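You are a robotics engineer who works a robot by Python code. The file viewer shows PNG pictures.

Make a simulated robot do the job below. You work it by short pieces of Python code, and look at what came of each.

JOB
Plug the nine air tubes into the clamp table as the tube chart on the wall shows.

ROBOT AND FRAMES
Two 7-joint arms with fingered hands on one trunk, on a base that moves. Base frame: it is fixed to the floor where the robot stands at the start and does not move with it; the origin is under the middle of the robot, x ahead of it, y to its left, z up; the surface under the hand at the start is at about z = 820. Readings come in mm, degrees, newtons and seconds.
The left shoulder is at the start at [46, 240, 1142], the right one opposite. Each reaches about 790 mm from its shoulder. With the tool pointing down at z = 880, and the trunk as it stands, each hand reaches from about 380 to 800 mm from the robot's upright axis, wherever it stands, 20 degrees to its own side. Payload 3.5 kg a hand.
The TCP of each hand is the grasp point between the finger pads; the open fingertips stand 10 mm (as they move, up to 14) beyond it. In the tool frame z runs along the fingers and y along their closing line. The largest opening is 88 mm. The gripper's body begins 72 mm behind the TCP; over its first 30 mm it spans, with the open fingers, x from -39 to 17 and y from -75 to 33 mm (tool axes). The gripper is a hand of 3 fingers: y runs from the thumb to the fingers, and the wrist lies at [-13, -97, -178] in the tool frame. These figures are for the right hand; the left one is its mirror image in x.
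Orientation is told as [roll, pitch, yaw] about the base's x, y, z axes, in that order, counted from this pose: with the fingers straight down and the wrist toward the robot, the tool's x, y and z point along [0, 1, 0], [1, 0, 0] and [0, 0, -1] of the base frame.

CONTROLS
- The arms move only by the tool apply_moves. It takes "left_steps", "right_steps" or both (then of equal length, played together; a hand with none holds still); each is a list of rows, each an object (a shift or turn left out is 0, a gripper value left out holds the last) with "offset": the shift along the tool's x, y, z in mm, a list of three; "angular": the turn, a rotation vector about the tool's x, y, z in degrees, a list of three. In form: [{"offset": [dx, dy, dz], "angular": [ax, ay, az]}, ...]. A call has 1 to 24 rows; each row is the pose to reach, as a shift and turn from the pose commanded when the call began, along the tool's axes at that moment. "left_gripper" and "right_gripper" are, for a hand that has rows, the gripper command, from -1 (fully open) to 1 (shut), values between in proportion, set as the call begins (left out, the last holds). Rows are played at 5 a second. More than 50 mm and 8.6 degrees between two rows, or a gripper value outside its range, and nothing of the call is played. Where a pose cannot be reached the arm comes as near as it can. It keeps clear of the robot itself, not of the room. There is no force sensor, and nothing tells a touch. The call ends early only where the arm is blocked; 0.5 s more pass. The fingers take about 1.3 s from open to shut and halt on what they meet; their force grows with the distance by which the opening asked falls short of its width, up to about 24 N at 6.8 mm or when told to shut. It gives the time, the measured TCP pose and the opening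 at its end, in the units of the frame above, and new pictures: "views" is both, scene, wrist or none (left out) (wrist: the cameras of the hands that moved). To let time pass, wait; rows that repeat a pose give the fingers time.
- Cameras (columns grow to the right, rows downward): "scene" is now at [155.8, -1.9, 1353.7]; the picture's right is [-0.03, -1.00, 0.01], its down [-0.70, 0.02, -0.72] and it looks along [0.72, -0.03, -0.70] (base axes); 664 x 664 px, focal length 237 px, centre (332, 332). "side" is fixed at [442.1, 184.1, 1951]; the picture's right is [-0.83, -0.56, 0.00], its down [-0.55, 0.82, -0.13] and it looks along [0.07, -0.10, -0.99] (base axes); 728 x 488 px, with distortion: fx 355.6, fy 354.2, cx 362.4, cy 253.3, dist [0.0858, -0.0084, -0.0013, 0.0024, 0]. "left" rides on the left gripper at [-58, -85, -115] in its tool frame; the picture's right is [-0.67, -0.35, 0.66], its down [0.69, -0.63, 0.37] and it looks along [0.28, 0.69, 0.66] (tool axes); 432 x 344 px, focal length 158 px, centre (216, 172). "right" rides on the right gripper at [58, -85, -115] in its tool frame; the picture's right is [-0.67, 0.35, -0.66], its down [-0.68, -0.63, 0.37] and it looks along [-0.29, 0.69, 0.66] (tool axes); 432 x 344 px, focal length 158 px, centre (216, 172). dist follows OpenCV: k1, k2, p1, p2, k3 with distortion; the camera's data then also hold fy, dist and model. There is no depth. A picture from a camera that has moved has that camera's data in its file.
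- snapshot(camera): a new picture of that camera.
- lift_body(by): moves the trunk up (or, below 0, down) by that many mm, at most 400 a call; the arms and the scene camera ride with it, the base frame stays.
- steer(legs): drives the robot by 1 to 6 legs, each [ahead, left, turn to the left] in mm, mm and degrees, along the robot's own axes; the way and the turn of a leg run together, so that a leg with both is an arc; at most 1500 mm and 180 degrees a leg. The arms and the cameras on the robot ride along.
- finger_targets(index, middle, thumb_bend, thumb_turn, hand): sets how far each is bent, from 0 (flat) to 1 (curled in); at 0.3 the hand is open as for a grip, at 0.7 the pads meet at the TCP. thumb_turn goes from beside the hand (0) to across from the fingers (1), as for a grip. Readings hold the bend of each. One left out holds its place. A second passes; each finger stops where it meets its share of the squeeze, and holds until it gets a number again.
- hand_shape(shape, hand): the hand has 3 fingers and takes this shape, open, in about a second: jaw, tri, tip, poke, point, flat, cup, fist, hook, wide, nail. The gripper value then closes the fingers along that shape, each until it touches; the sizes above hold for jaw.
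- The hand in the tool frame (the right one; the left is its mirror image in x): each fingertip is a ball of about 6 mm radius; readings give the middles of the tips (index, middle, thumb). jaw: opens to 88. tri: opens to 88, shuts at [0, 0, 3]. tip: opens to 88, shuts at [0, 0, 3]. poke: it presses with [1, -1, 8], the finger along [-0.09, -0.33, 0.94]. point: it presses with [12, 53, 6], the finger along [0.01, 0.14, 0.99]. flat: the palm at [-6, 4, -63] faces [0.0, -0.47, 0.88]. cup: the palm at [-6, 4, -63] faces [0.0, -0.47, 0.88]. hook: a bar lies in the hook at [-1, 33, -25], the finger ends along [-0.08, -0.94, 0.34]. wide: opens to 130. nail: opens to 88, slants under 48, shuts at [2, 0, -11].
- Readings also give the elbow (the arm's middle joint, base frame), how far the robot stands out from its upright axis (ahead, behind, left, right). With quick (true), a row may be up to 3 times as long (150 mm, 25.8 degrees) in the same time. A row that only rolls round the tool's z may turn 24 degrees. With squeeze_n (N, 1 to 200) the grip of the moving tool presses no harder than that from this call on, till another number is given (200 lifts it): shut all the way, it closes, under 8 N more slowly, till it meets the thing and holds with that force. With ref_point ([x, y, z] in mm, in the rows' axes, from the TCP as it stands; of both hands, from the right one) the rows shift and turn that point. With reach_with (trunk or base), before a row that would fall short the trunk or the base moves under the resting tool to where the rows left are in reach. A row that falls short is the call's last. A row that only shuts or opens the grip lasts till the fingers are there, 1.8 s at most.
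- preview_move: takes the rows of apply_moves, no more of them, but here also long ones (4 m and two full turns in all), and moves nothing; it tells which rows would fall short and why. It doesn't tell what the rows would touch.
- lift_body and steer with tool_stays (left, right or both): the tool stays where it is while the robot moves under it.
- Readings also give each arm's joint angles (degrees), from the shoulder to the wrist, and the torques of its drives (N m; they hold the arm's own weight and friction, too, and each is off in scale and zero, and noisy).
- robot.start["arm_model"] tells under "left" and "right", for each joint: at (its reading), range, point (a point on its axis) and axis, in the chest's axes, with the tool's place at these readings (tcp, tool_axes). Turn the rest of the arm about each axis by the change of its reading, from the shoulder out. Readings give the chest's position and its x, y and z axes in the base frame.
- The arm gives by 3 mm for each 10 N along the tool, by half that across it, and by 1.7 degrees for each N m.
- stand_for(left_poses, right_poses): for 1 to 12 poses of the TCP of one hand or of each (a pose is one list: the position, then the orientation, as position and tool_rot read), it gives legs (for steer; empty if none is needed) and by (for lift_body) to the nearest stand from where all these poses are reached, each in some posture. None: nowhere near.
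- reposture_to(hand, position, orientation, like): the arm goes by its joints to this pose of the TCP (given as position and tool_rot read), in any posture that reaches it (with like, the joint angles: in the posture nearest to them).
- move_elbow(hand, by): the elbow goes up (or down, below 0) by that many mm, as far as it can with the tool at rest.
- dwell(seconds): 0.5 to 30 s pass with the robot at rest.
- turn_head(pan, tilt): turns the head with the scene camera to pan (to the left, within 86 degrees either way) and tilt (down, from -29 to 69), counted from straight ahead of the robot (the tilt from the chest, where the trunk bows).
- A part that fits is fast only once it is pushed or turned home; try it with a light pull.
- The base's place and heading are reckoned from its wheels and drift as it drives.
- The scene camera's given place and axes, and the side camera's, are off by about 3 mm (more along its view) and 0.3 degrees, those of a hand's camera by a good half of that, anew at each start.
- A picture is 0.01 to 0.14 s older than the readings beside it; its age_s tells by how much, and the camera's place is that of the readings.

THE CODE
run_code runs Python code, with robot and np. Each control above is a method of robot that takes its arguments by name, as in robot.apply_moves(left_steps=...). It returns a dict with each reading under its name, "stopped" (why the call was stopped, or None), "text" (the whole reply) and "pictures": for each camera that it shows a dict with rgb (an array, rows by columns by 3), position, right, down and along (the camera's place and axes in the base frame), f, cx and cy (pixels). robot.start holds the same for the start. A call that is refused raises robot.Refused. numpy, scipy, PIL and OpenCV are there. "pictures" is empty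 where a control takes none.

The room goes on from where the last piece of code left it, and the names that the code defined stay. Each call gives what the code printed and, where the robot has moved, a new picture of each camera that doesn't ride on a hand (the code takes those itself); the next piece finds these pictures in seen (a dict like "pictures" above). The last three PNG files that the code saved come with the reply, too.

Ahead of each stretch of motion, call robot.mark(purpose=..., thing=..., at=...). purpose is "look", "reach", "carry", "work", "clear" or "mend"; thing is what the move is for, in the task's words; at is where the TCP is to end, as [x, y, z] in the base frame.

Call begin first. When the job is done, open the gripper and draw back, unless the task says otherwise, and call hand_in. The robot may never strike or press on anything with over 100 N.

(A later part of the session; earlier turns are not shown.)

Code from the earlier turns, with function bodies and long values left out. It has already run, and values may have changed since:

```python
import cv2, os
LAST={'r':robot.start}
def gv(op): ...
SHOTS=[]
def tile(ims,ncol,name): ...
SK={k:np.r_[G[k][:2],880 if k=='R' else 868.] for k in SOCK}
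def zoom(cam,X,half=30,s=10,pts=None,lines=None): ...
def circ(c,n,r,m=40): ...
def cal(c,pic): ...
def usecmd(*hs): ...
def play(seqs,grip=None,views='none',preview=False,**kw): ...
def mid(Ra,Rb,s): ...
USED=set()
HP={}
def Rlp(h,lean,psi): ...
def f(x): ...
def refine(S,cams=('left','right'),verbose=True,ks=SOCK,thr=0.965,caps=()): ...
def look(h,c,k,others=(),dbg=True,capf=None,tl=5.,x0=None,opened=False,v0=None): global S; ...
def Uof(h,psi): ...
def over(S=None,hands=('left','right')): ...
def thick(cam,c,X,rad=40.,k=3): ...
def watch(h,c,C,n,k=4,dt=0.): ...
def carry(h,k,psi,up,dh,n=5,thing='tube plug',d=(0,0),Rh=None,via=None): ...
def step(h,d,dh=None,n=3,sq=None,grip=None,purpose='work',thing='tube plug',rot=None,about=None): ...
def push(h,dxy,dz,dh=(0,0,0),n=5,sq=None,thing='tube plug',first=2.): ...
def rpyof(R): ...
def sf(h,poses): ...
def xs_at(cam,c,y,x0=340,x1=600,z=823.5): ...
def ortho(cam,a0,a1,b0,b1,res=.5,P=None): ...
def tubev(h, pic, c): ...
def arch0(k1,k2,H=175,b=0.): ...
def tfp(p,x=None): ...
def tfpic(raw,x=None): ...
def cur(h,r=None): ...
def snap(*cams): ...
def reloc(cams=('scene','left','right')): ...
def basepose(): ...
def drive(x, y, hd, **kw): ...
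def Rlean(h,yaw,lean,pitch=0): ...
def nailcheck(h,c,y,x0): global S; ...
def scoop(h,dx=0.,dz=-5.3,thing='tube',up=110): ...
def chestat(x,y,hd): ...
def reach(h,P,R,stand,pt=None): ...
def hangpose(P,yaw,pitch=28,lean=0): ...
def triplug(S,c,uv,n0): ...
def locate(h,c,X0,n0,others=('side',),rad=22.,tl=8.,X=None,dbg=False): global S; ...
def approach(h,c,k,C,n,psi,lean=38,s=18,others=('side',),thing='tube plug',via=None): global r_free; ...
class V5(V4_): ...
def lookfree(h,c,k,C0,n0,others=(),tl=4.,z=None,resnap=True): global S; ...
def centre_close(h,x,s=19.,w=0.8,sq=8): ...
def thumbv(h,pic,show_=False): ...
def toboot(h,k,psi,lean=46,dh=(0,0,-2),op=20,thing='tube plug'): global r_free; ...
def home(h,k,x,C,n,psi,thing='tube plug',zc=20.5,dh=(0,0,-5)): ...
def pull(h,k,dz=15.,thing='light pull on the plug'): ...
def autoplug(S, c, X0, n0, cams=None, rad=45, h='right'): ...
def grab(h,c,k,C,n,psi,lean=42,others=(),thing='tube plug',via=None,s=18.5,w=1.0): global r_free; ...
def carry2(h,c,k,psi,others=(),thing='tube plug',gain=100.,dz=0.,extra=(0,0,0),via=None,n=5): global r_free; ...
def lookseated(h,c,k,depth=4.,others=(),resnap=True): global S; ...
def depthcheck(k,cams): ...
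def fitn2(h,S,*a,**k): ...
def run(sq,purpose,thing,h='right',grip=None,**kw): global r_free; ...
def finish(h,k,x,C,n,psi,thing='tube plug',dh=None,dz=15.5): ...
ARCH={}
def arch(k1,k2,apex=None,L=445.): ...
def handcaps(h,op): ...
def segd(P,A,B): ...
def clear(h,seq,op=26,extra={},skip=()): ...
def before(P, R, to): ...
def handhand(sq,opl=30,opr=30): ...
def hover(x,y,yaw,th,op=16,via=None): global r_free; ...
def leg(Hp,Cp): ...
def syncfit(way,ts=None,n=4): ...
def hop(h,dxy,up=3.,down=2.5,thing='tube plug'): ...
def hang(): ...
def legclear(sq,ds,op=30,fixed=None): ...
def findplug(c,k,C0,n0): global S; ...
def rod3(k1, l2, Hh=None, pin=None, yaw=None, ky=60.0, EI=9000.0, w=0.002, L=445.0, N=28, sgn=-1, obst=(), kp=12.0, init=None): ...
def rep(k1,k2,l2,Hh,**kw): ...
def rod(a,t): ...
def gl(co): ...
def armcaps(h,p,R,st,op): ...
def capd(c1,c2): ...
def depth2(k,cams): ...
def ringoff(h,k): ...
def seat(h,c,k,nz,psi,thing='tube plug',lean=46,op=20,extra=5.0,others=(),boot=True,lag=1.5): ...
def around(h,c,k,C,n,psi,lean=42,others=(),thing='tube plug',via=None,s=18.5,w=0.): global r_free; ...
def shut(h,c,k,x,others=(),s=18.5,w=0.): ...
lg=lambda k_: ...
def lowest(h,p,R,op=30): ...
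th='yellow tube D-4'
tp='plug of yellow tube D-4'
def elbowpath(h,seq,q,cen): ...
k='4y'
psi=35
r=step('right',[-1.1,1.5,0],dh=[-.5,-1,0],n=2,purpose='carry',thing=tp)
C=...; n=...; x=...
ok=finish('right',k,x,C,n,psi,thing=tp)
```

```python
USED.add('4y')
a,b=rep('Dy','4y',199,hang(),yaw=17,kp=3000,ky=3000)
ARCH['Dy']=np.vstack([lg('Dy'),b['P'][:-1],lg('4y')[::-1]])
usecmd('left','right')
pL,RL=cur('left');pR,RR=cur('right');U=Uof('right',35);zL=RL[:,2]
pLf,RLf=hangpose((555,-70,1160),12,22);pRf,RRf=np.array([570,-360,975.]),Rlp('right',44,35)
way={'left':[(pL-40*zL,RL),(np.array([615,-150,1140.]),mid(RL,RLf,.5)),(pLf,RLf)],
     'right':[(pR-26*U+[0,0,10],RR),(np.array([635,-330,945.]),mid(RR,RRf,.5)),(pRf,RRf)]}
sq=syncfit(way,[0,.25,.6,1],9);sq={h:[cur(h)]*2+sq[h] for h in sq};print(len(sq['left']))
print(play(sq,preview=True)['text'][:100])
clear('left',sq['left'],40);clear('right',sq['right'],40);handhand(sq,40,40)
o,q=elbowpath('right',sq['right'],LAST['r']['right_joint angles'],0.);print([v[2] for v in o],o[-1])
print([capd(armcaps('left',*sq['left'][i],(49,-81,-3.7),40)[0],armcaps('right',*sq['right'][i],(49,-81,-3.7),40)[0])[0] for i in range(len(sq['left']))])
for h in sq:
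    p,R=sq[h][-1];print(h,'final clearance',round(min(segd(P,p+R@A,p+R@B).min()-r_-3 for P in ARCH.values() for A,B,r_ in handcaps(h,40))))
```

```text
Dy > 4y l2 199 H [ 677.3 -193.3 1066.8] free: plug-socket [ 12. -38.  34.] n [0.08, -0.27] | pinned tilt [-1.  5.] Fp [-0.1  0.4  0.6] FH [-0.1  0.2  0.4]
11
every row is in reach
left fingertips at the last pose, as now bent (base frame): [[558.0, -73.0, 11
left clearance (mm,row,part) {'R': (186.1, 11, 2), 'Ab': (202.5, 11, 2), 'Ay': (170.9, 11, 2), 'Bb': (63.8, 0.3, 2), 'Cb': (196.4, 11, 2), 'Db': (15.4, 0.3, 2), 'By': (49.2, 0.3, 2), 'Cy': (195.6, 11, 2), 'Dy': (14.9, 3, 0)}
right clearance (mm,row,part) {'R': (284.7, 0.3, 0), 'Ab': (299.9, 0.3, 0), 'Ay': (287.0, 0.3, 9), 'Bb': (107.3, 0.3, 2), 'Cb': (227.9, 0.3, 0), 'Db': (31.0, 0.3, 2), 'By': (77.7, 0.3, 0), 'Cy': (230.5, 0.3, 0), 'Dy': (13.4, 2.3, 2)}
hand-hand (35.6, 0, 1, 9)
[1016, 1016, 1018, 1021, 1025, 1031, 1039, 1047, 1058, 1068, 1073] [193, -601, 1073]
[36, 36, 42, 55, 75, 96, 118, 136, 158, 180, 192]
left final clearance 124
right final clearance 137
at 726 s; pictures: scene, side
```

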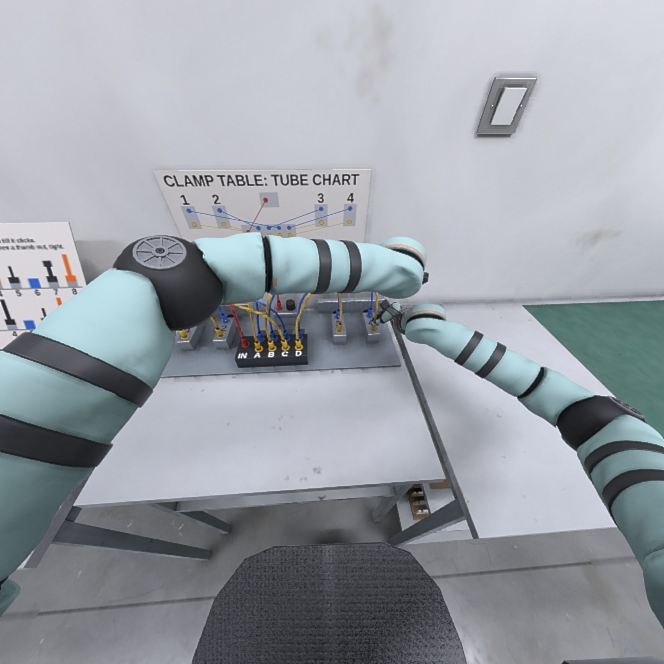

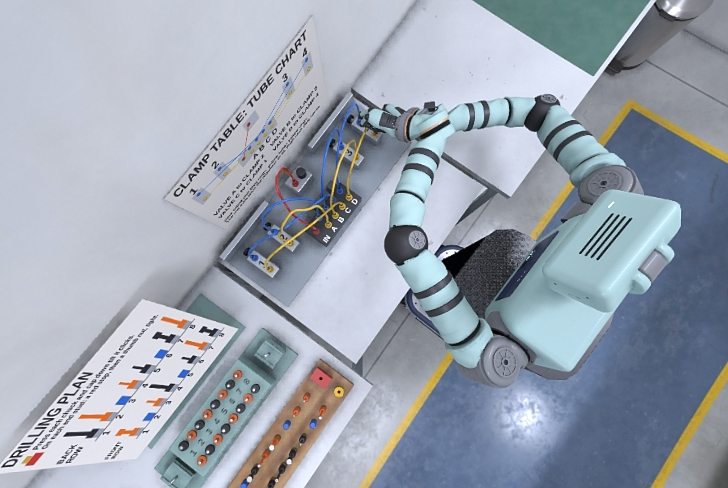

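```python
usecmd('left','right')
r=run(sq,'clear',th,h='left',grip={'right':gv(56),'left':gv(46)},squeeze_n=200)
S=snap('scene','side','left','right');refine(S,['left','right','scene'])
import io,contextlib
res={};ims=[]
for k_ in ['R','IN','Ab','2b','Ay','2y','Bb','3b','By','3y','Cb','1b','Cy','1y','Db','4b','Dy','4y']:
    with contextlib.redirect_stdout(io.StringIO()) as f_:
        d_,im=depth2(k_,['scene','left','right'])
    res[k_]=d_;print(k_,d_,f_.getvalue().strip().split('rms')[-1])
    if k_ in('Dy','4y','4b','3y'): ims+=im
tile(ims,6,'a.png')
S=over(S)
```

```text
t 729.6 stopped None chest [66.2, -83.6, 1141.3]
left [556.5, -68.4, 1150.9] [-0.4, -22.0, 12.1] open 44.6 tips [[0.0, 29.1, -10.9], [7.7, -3.9, -40.1], [0.5, -28.7, -11.2]] elb [388.8, 195.3, 1325.7] q [126.7, 47.3, -86.8, 114.8, 103.9, -118.8, 148.7]
right [568.6, -359.1, 975.0] [45.6, 0.2, -35.2] open 54.6 tips [[0.4, 33.6, 2.9], [-7.2, -3.3, -39.3], [-0.3, -33.7, 1.8]] elb [196.5, -609.4, 1085.4] q [38.7, 77.1, -33.1, 124.4, 53.7, -60.6, 130.2]
left gap 57.8
left rings [] chart 13 e [ 0.04 -0.43  0.24 -0.05 -0.06  0.01] rms 0.04
right rings [] chart 2 e [ 0.2  -0.19  0.22  0.01 -0.03 -0.03] rms 0.0
scene no marks
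R 18.9  0.062 ['scene', 'left']
IN 17.0  0.07 ['scene', 'left']
Ab 17.6  0.109 ['scene', 'left']
2b 20.2  0.08 ['scene']
Ay 16.7  0.065 ['scene', 'left']
2y 17.5  0.07 ['scene']
Bb 25.6  0.11 ['scene', 'left']
3b 18.8  0.094 ['scene', 'left', 'right']
By 18.4  0.077 ['scene', 'left']
3y 17.4  0.073 ['scene', 'left', 'right']
Cb 20.0  0.074 ['scene', 'left']
1b 18.8  0.057 ['scene']
Cy 19.1  0.084 ['scene', 'left']
1y 18.5  0.062 ['scene', 'left']
Db 20.9  0.106 ['scene', 'left']
4b 19.5  0.052 ['scene', 'left', 'right']
Dy 18.0  0.056 ['scene', 'left']
4y 16.4  0.07 ['scene', 'left', 'right']
at 730 s; pictures: scene, side, a.png, b.png
```

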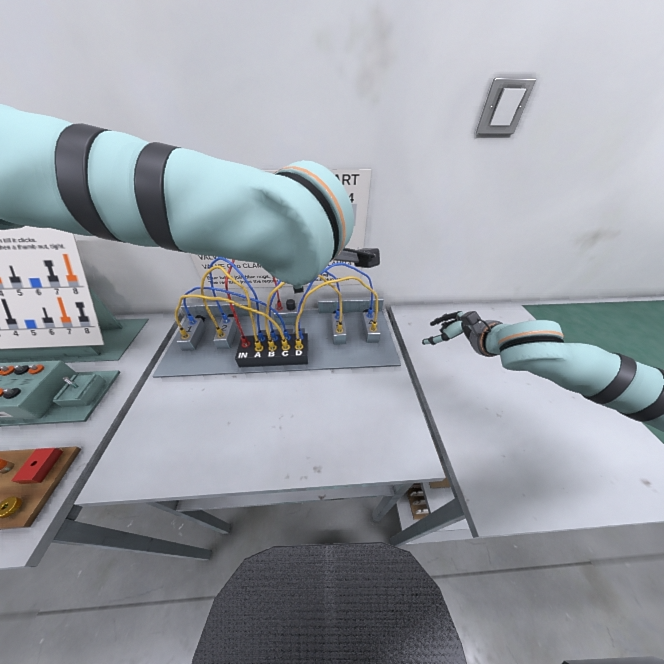

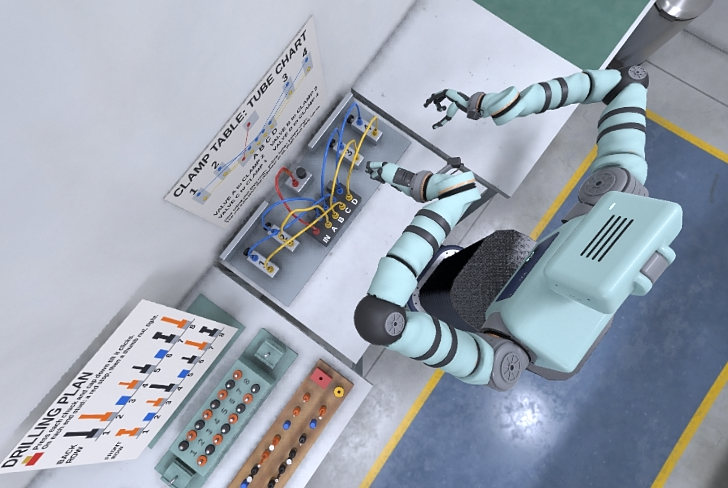

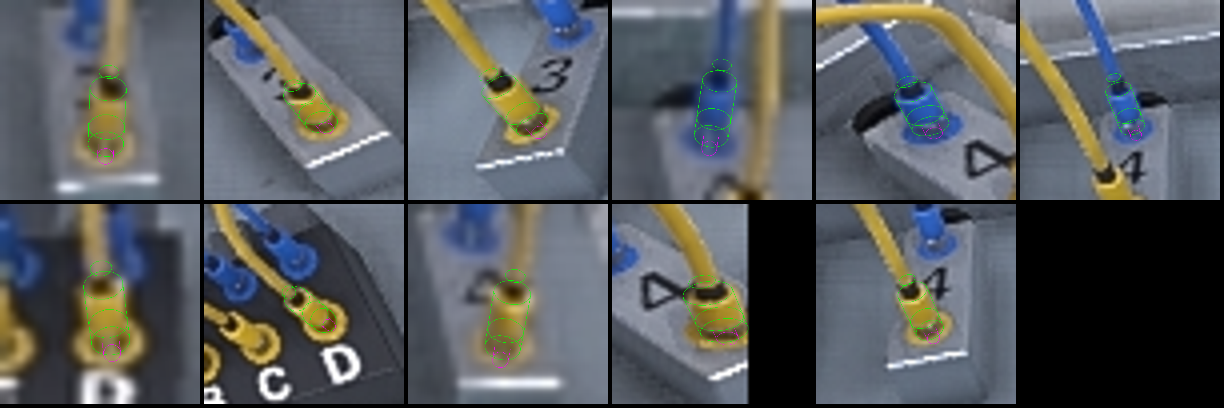

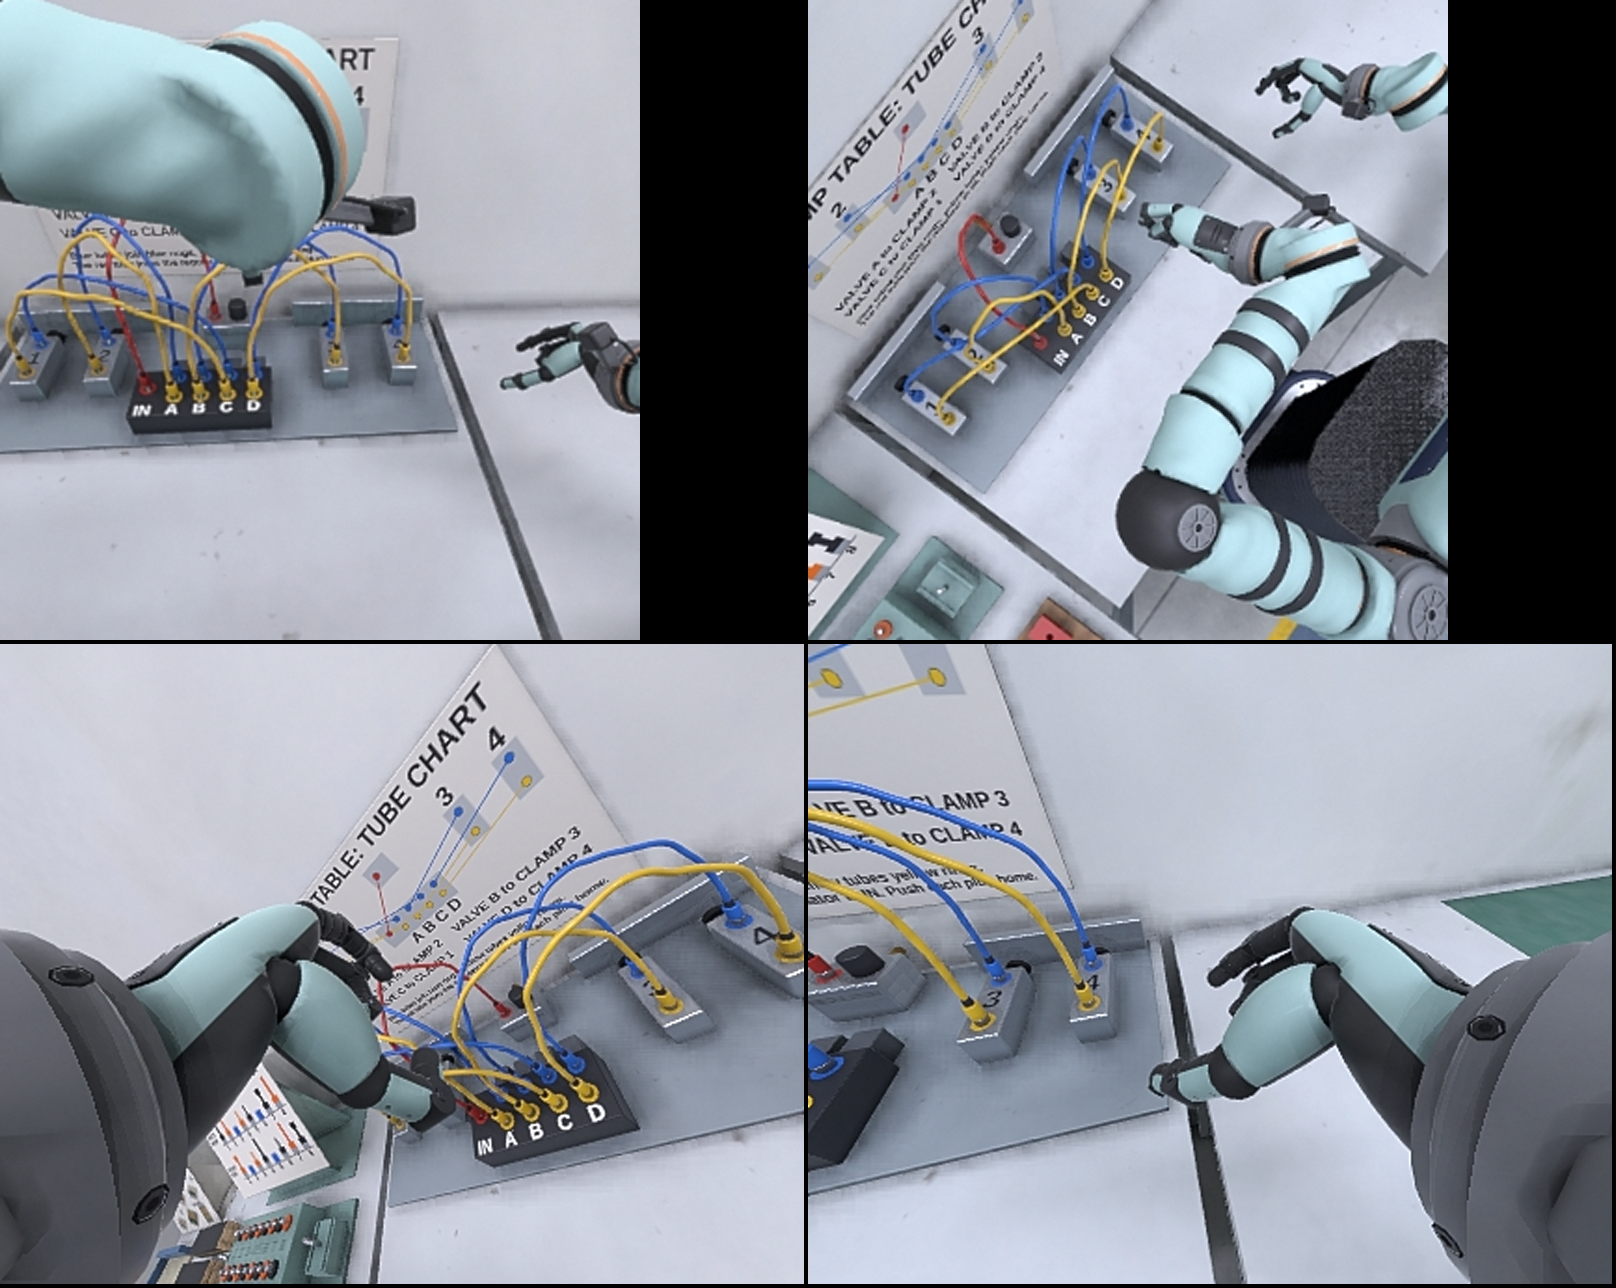

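```python
Sfin=S;rows=[]
def shot(cam,t):
    c=[s for s in SHOTS if s['cam']==cam and abs(s['r']['time_s']-t)<.3];return c[-1]['pic'] if c else None
print(sorted({s['r']['time_s'] for s in SHOTS if s['r']['time_s']>615}))
for cam,t in (('right',627.9),('right',694.3),('left',694.3),('right',707.3),('left',711.7),('left',725.5)):
    pic=shot(cam,t)
    if pic is None: print('none',cam,t);continue
    S={cam:pic};o={};row=[]
    for k_ in('Ab','Bb','Cb','Db'):
        with contextlib.redirect_stdout(io.StringIO()) as f_: d_,im=depth2(k_,[cam])
        s_=f_.getvalue();o[k_]=(d_,s_.split('rms')[-1].split()[0]) if 'rms' in s_ else None
    print(cam,t,o)
    c_=cal(cam,pic);ln=[]
    for k_ in('Ab','Bb','Cb','Db'): ln+=[(circ(SK[k_]+[0,0,27.],np.array([0,0,1.]),7.),(0,255,0))]
    rows.append(cv2.resize(zoom(c_,(SK['Bb']+SK['Cb'])/2+[0,0,15],50 if cam=='right' else 36,5 if cam=='right' else 7,lines=ln),(520,520)))
S=Sfin;tile(rows,3,'a.png')
```

```text
[615.7, 617.7, 619.2, 623.3, 627.9, 629.9, 632.1, 634.0, 635.4, 637.2, 638.3, 639.6, 641.0, 644.8, 646.2, 651.1, 652.4, 654.6, 656.5, 657.4, 658.6, 660.1, 664.0, 665.2, 669.6, 671.9, 673.7, 676.8, 690.0, 692.4, 694.3, 696.1, 697.5, 699.0, 700.9, 702.4, 706.1, 707.3, 711.7, 712.8, 714.3, 716.1, 717.0, 718.3, 719.7, 723.6, 725.5, 729.6]
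right 627.9 {'Ab': (16.5, '0.075'), 'Bb': (16.2, '0.046'), 'Cb': (20.4, '0.118'), 'Db': (18.6, '0.074')}
right 694.3 {'Ab': (17.9, '0.121'), 'Bb': (18.9, '0.106'), 'Cb': (18.0, '0.058'), 'Db': (18.7, '0.094')}
left 694.3 {'Ab': (15.9, '0.065'), 'Bb': (10.3, '0.107'), 'Cb': (18.3, '0.061'), 'Db': (17.5, '0.078')}
right 707.3 {'Ab': (17.8, '0.09'), 'Bb': (16.6, '0.053'), 'Cb': (17.6, '0.064'), 'Db': (23.6, '0.101')}
left 711.7 {'Ab': (19.3, '0.106'), 'Bb': (17.8, '0.091'), 'Cb': (18.5, '0.051'), 'Db': (17.8, '0.086')}
none left 725.5
at 730 s; pictures: a.png
```

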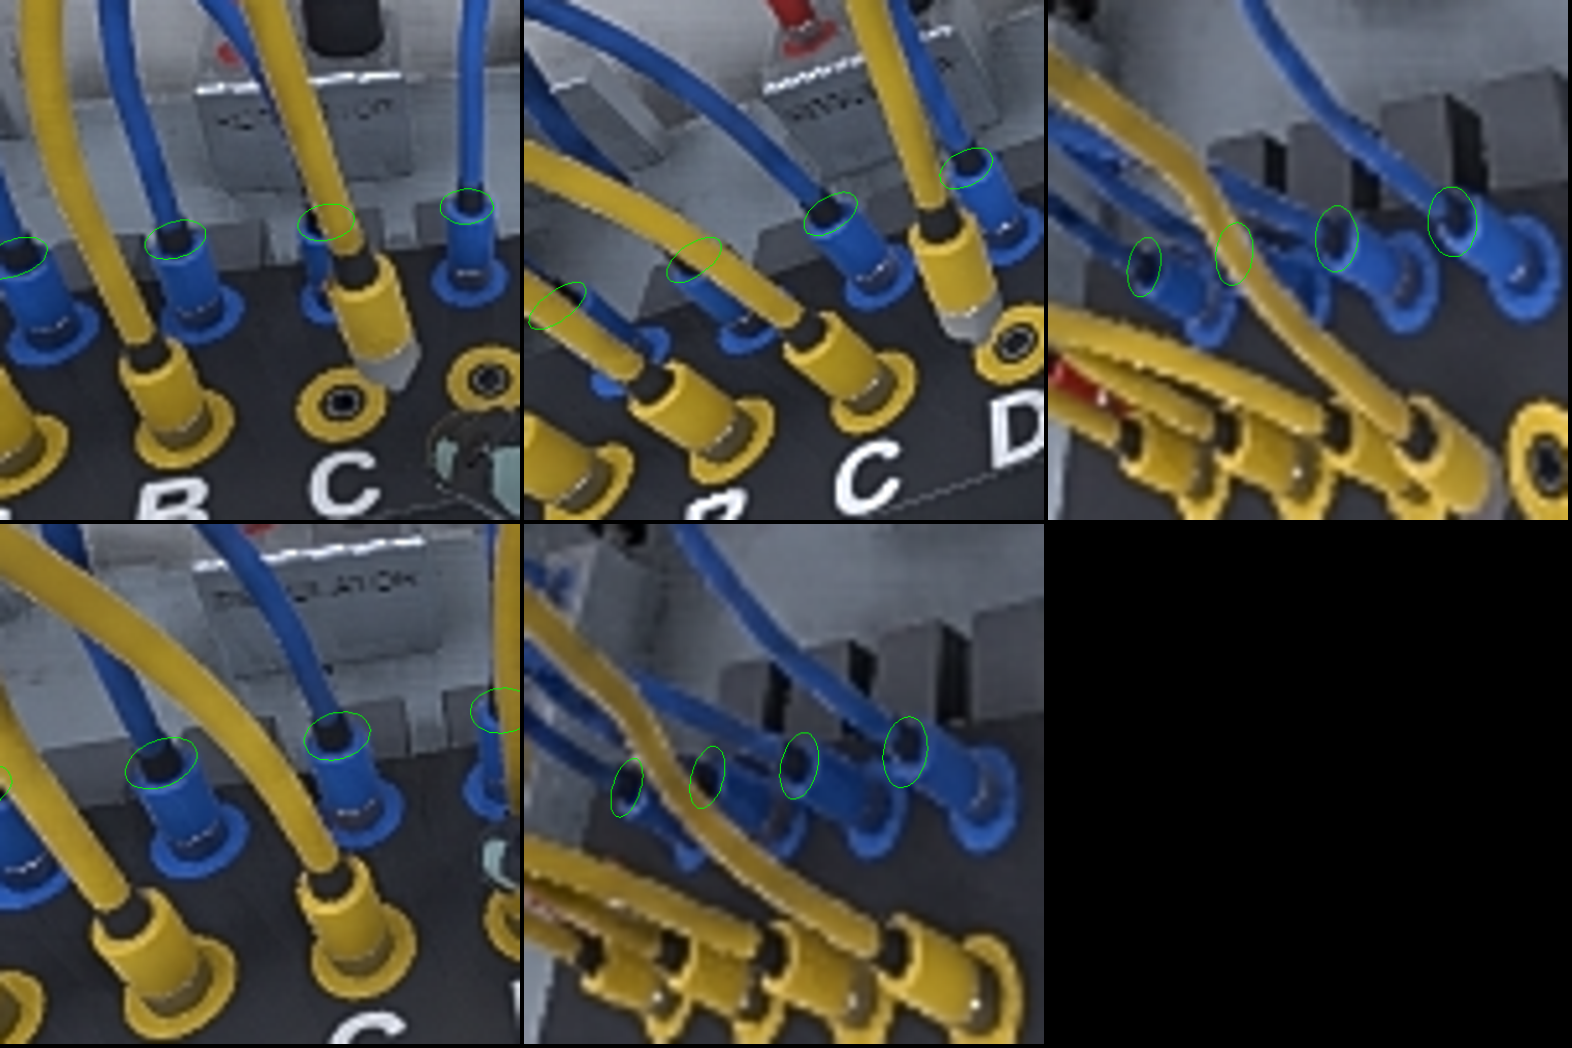

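```python
for cam,t in (('right',665.2),('right',669.6),('left',669.6),('left',711.7)):
    pic=shot(cam,t)
    if pic is None: continue
    S={cam:pic};o={}
    for k_ in('1b','2b','1y','2y','R','IN'):
        with contextlib.redirect_stdout(io.StringIO()) as f_: d_,im=depth2(k_,[cam])
        s_=f_.getvalue();o[k_]=(d_,s_.split('rms')[-1].split()[0]) if 'rms' in s_ else None
    print(cam,t,o)
S=Sfin
a_=np.asarray(shot('scene',673.7)['rgb']) if shot('scene',673.7) else np.asarray(shot('scene',671.9)['rgb'])
tile([cv2.resize(a_[160:380,150:400],None,fx=4,fy=4,interpolation=cv2.INTER_CUBIC),cv2.resize(np.asarray(S['side']['rgb'])[85:305,205:405],None,fx=4,fy=4,interpolation=cv2.INTER_CUBIC)],2,'a.png')
```

```text
right 665.2 {'1b': (18.2, '0.052'), '2b': (16.6, '0.055'), '1y': (19.3, '0.07'), '2y': None, 'R': (18.2, '0.087'), 'IN': (15.5, '0.127')}
right 669.6 {'1b': (17.8, '0.048'), '2b': (18.6, '0.071'), '1y': (18.4, '0.06'), '2y': (17.1, '0.058'), 'R': (18.8, '0.091'), 'IN': (18.1, '0.085')}
left 669.6 {'1b': (19.9, '0.104'), '2b': (17.5, '0.058'), '1y': (18.8, '0.078'), '2y': (17.3, '0.062'), 'R': None, 'IN': None}
left 711.7 {'1b': (22.5, '0.128'), '2b': (14.9, '0.158'), '1y': (16.6, '0.089'), '2y': (17.1, '0.083'), 'R': (18.0, '0.06'), 'IN': (17.6, '0.119')}
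at 730 s; pictures: none, as the robot has not moved
```

```python
Sf=snap('side')
tile([cv2.resize(np.ascontiguousarray(a_[160:380,150:400]),None,fx=4,fy=4,interpolation=cv2.INTER_CUBIC),cv2.resize(np.ascontiguousarray(np.asarray(Sf['side']['rgb'])[85:305,205:405]),None,fx=4,fy=4,interpolation=cv2.INTER_CUBIC)],2,'final.png')
import os;print(os.path.abspath('final.png'))
```

```text
/workdir/runs/start0/final.png
at 730 s; pictures: none, as the robot has not moved
```

View /workdir/runs/start0/final.png

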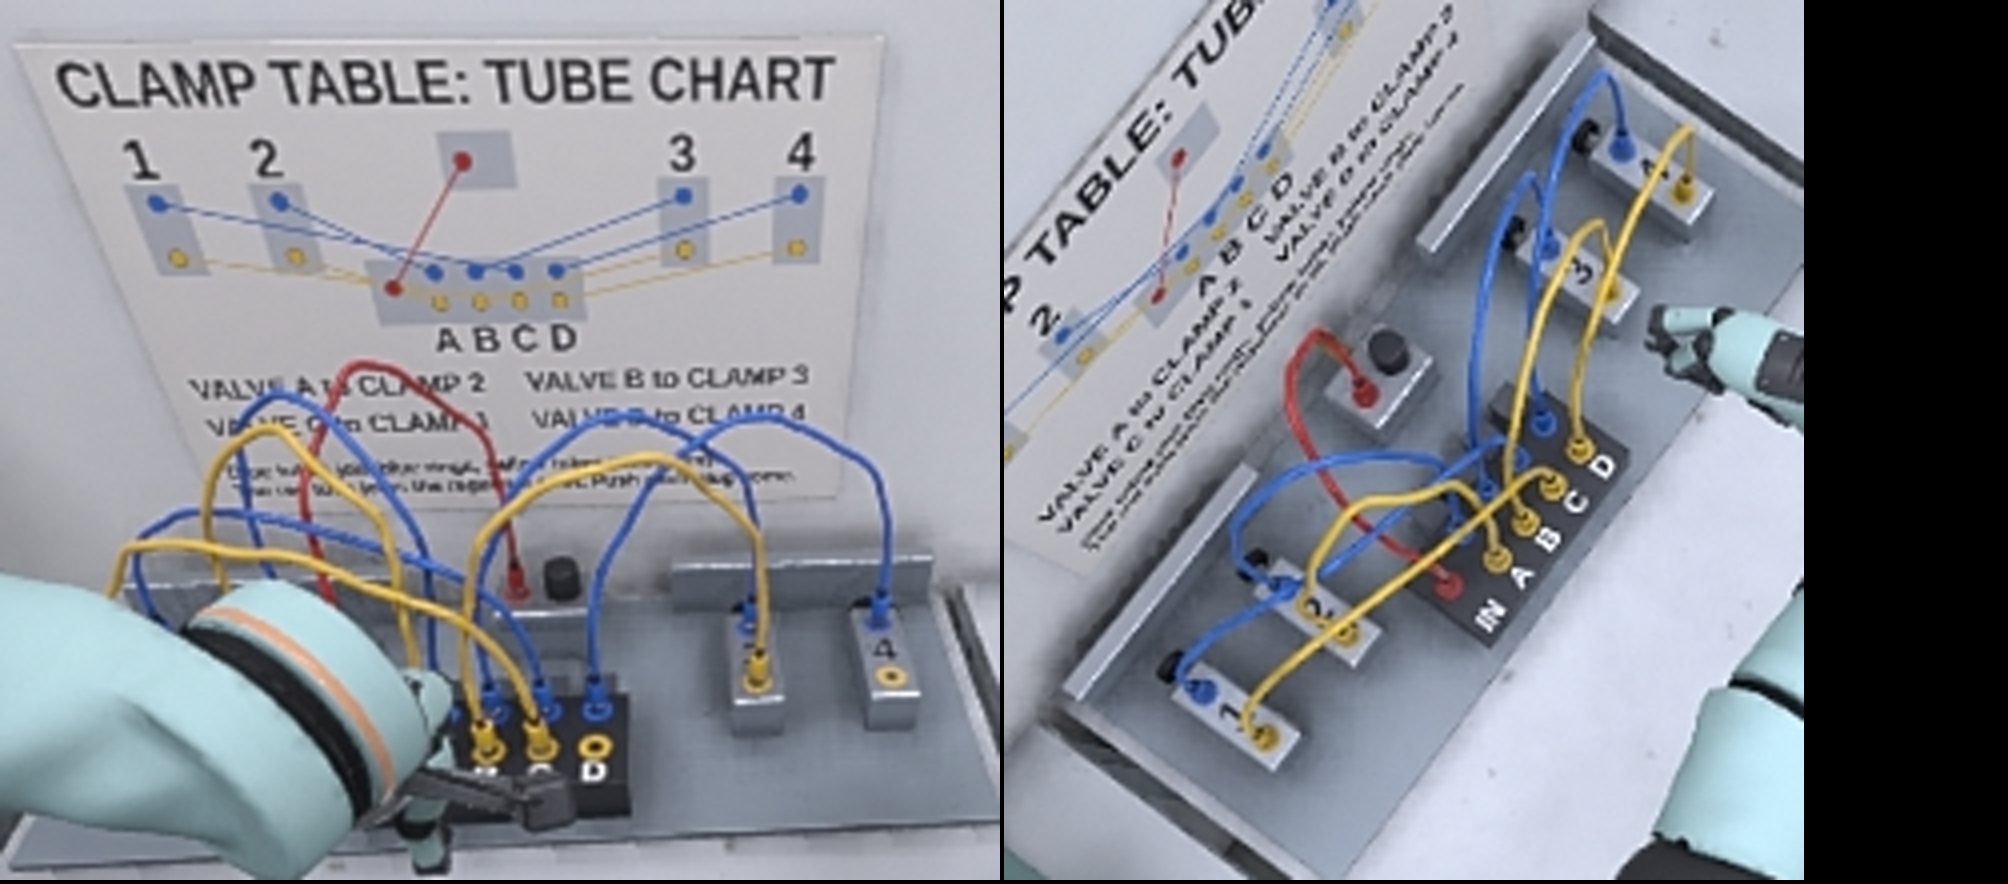

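Request:
hand_in()

```text
Handed in.
```

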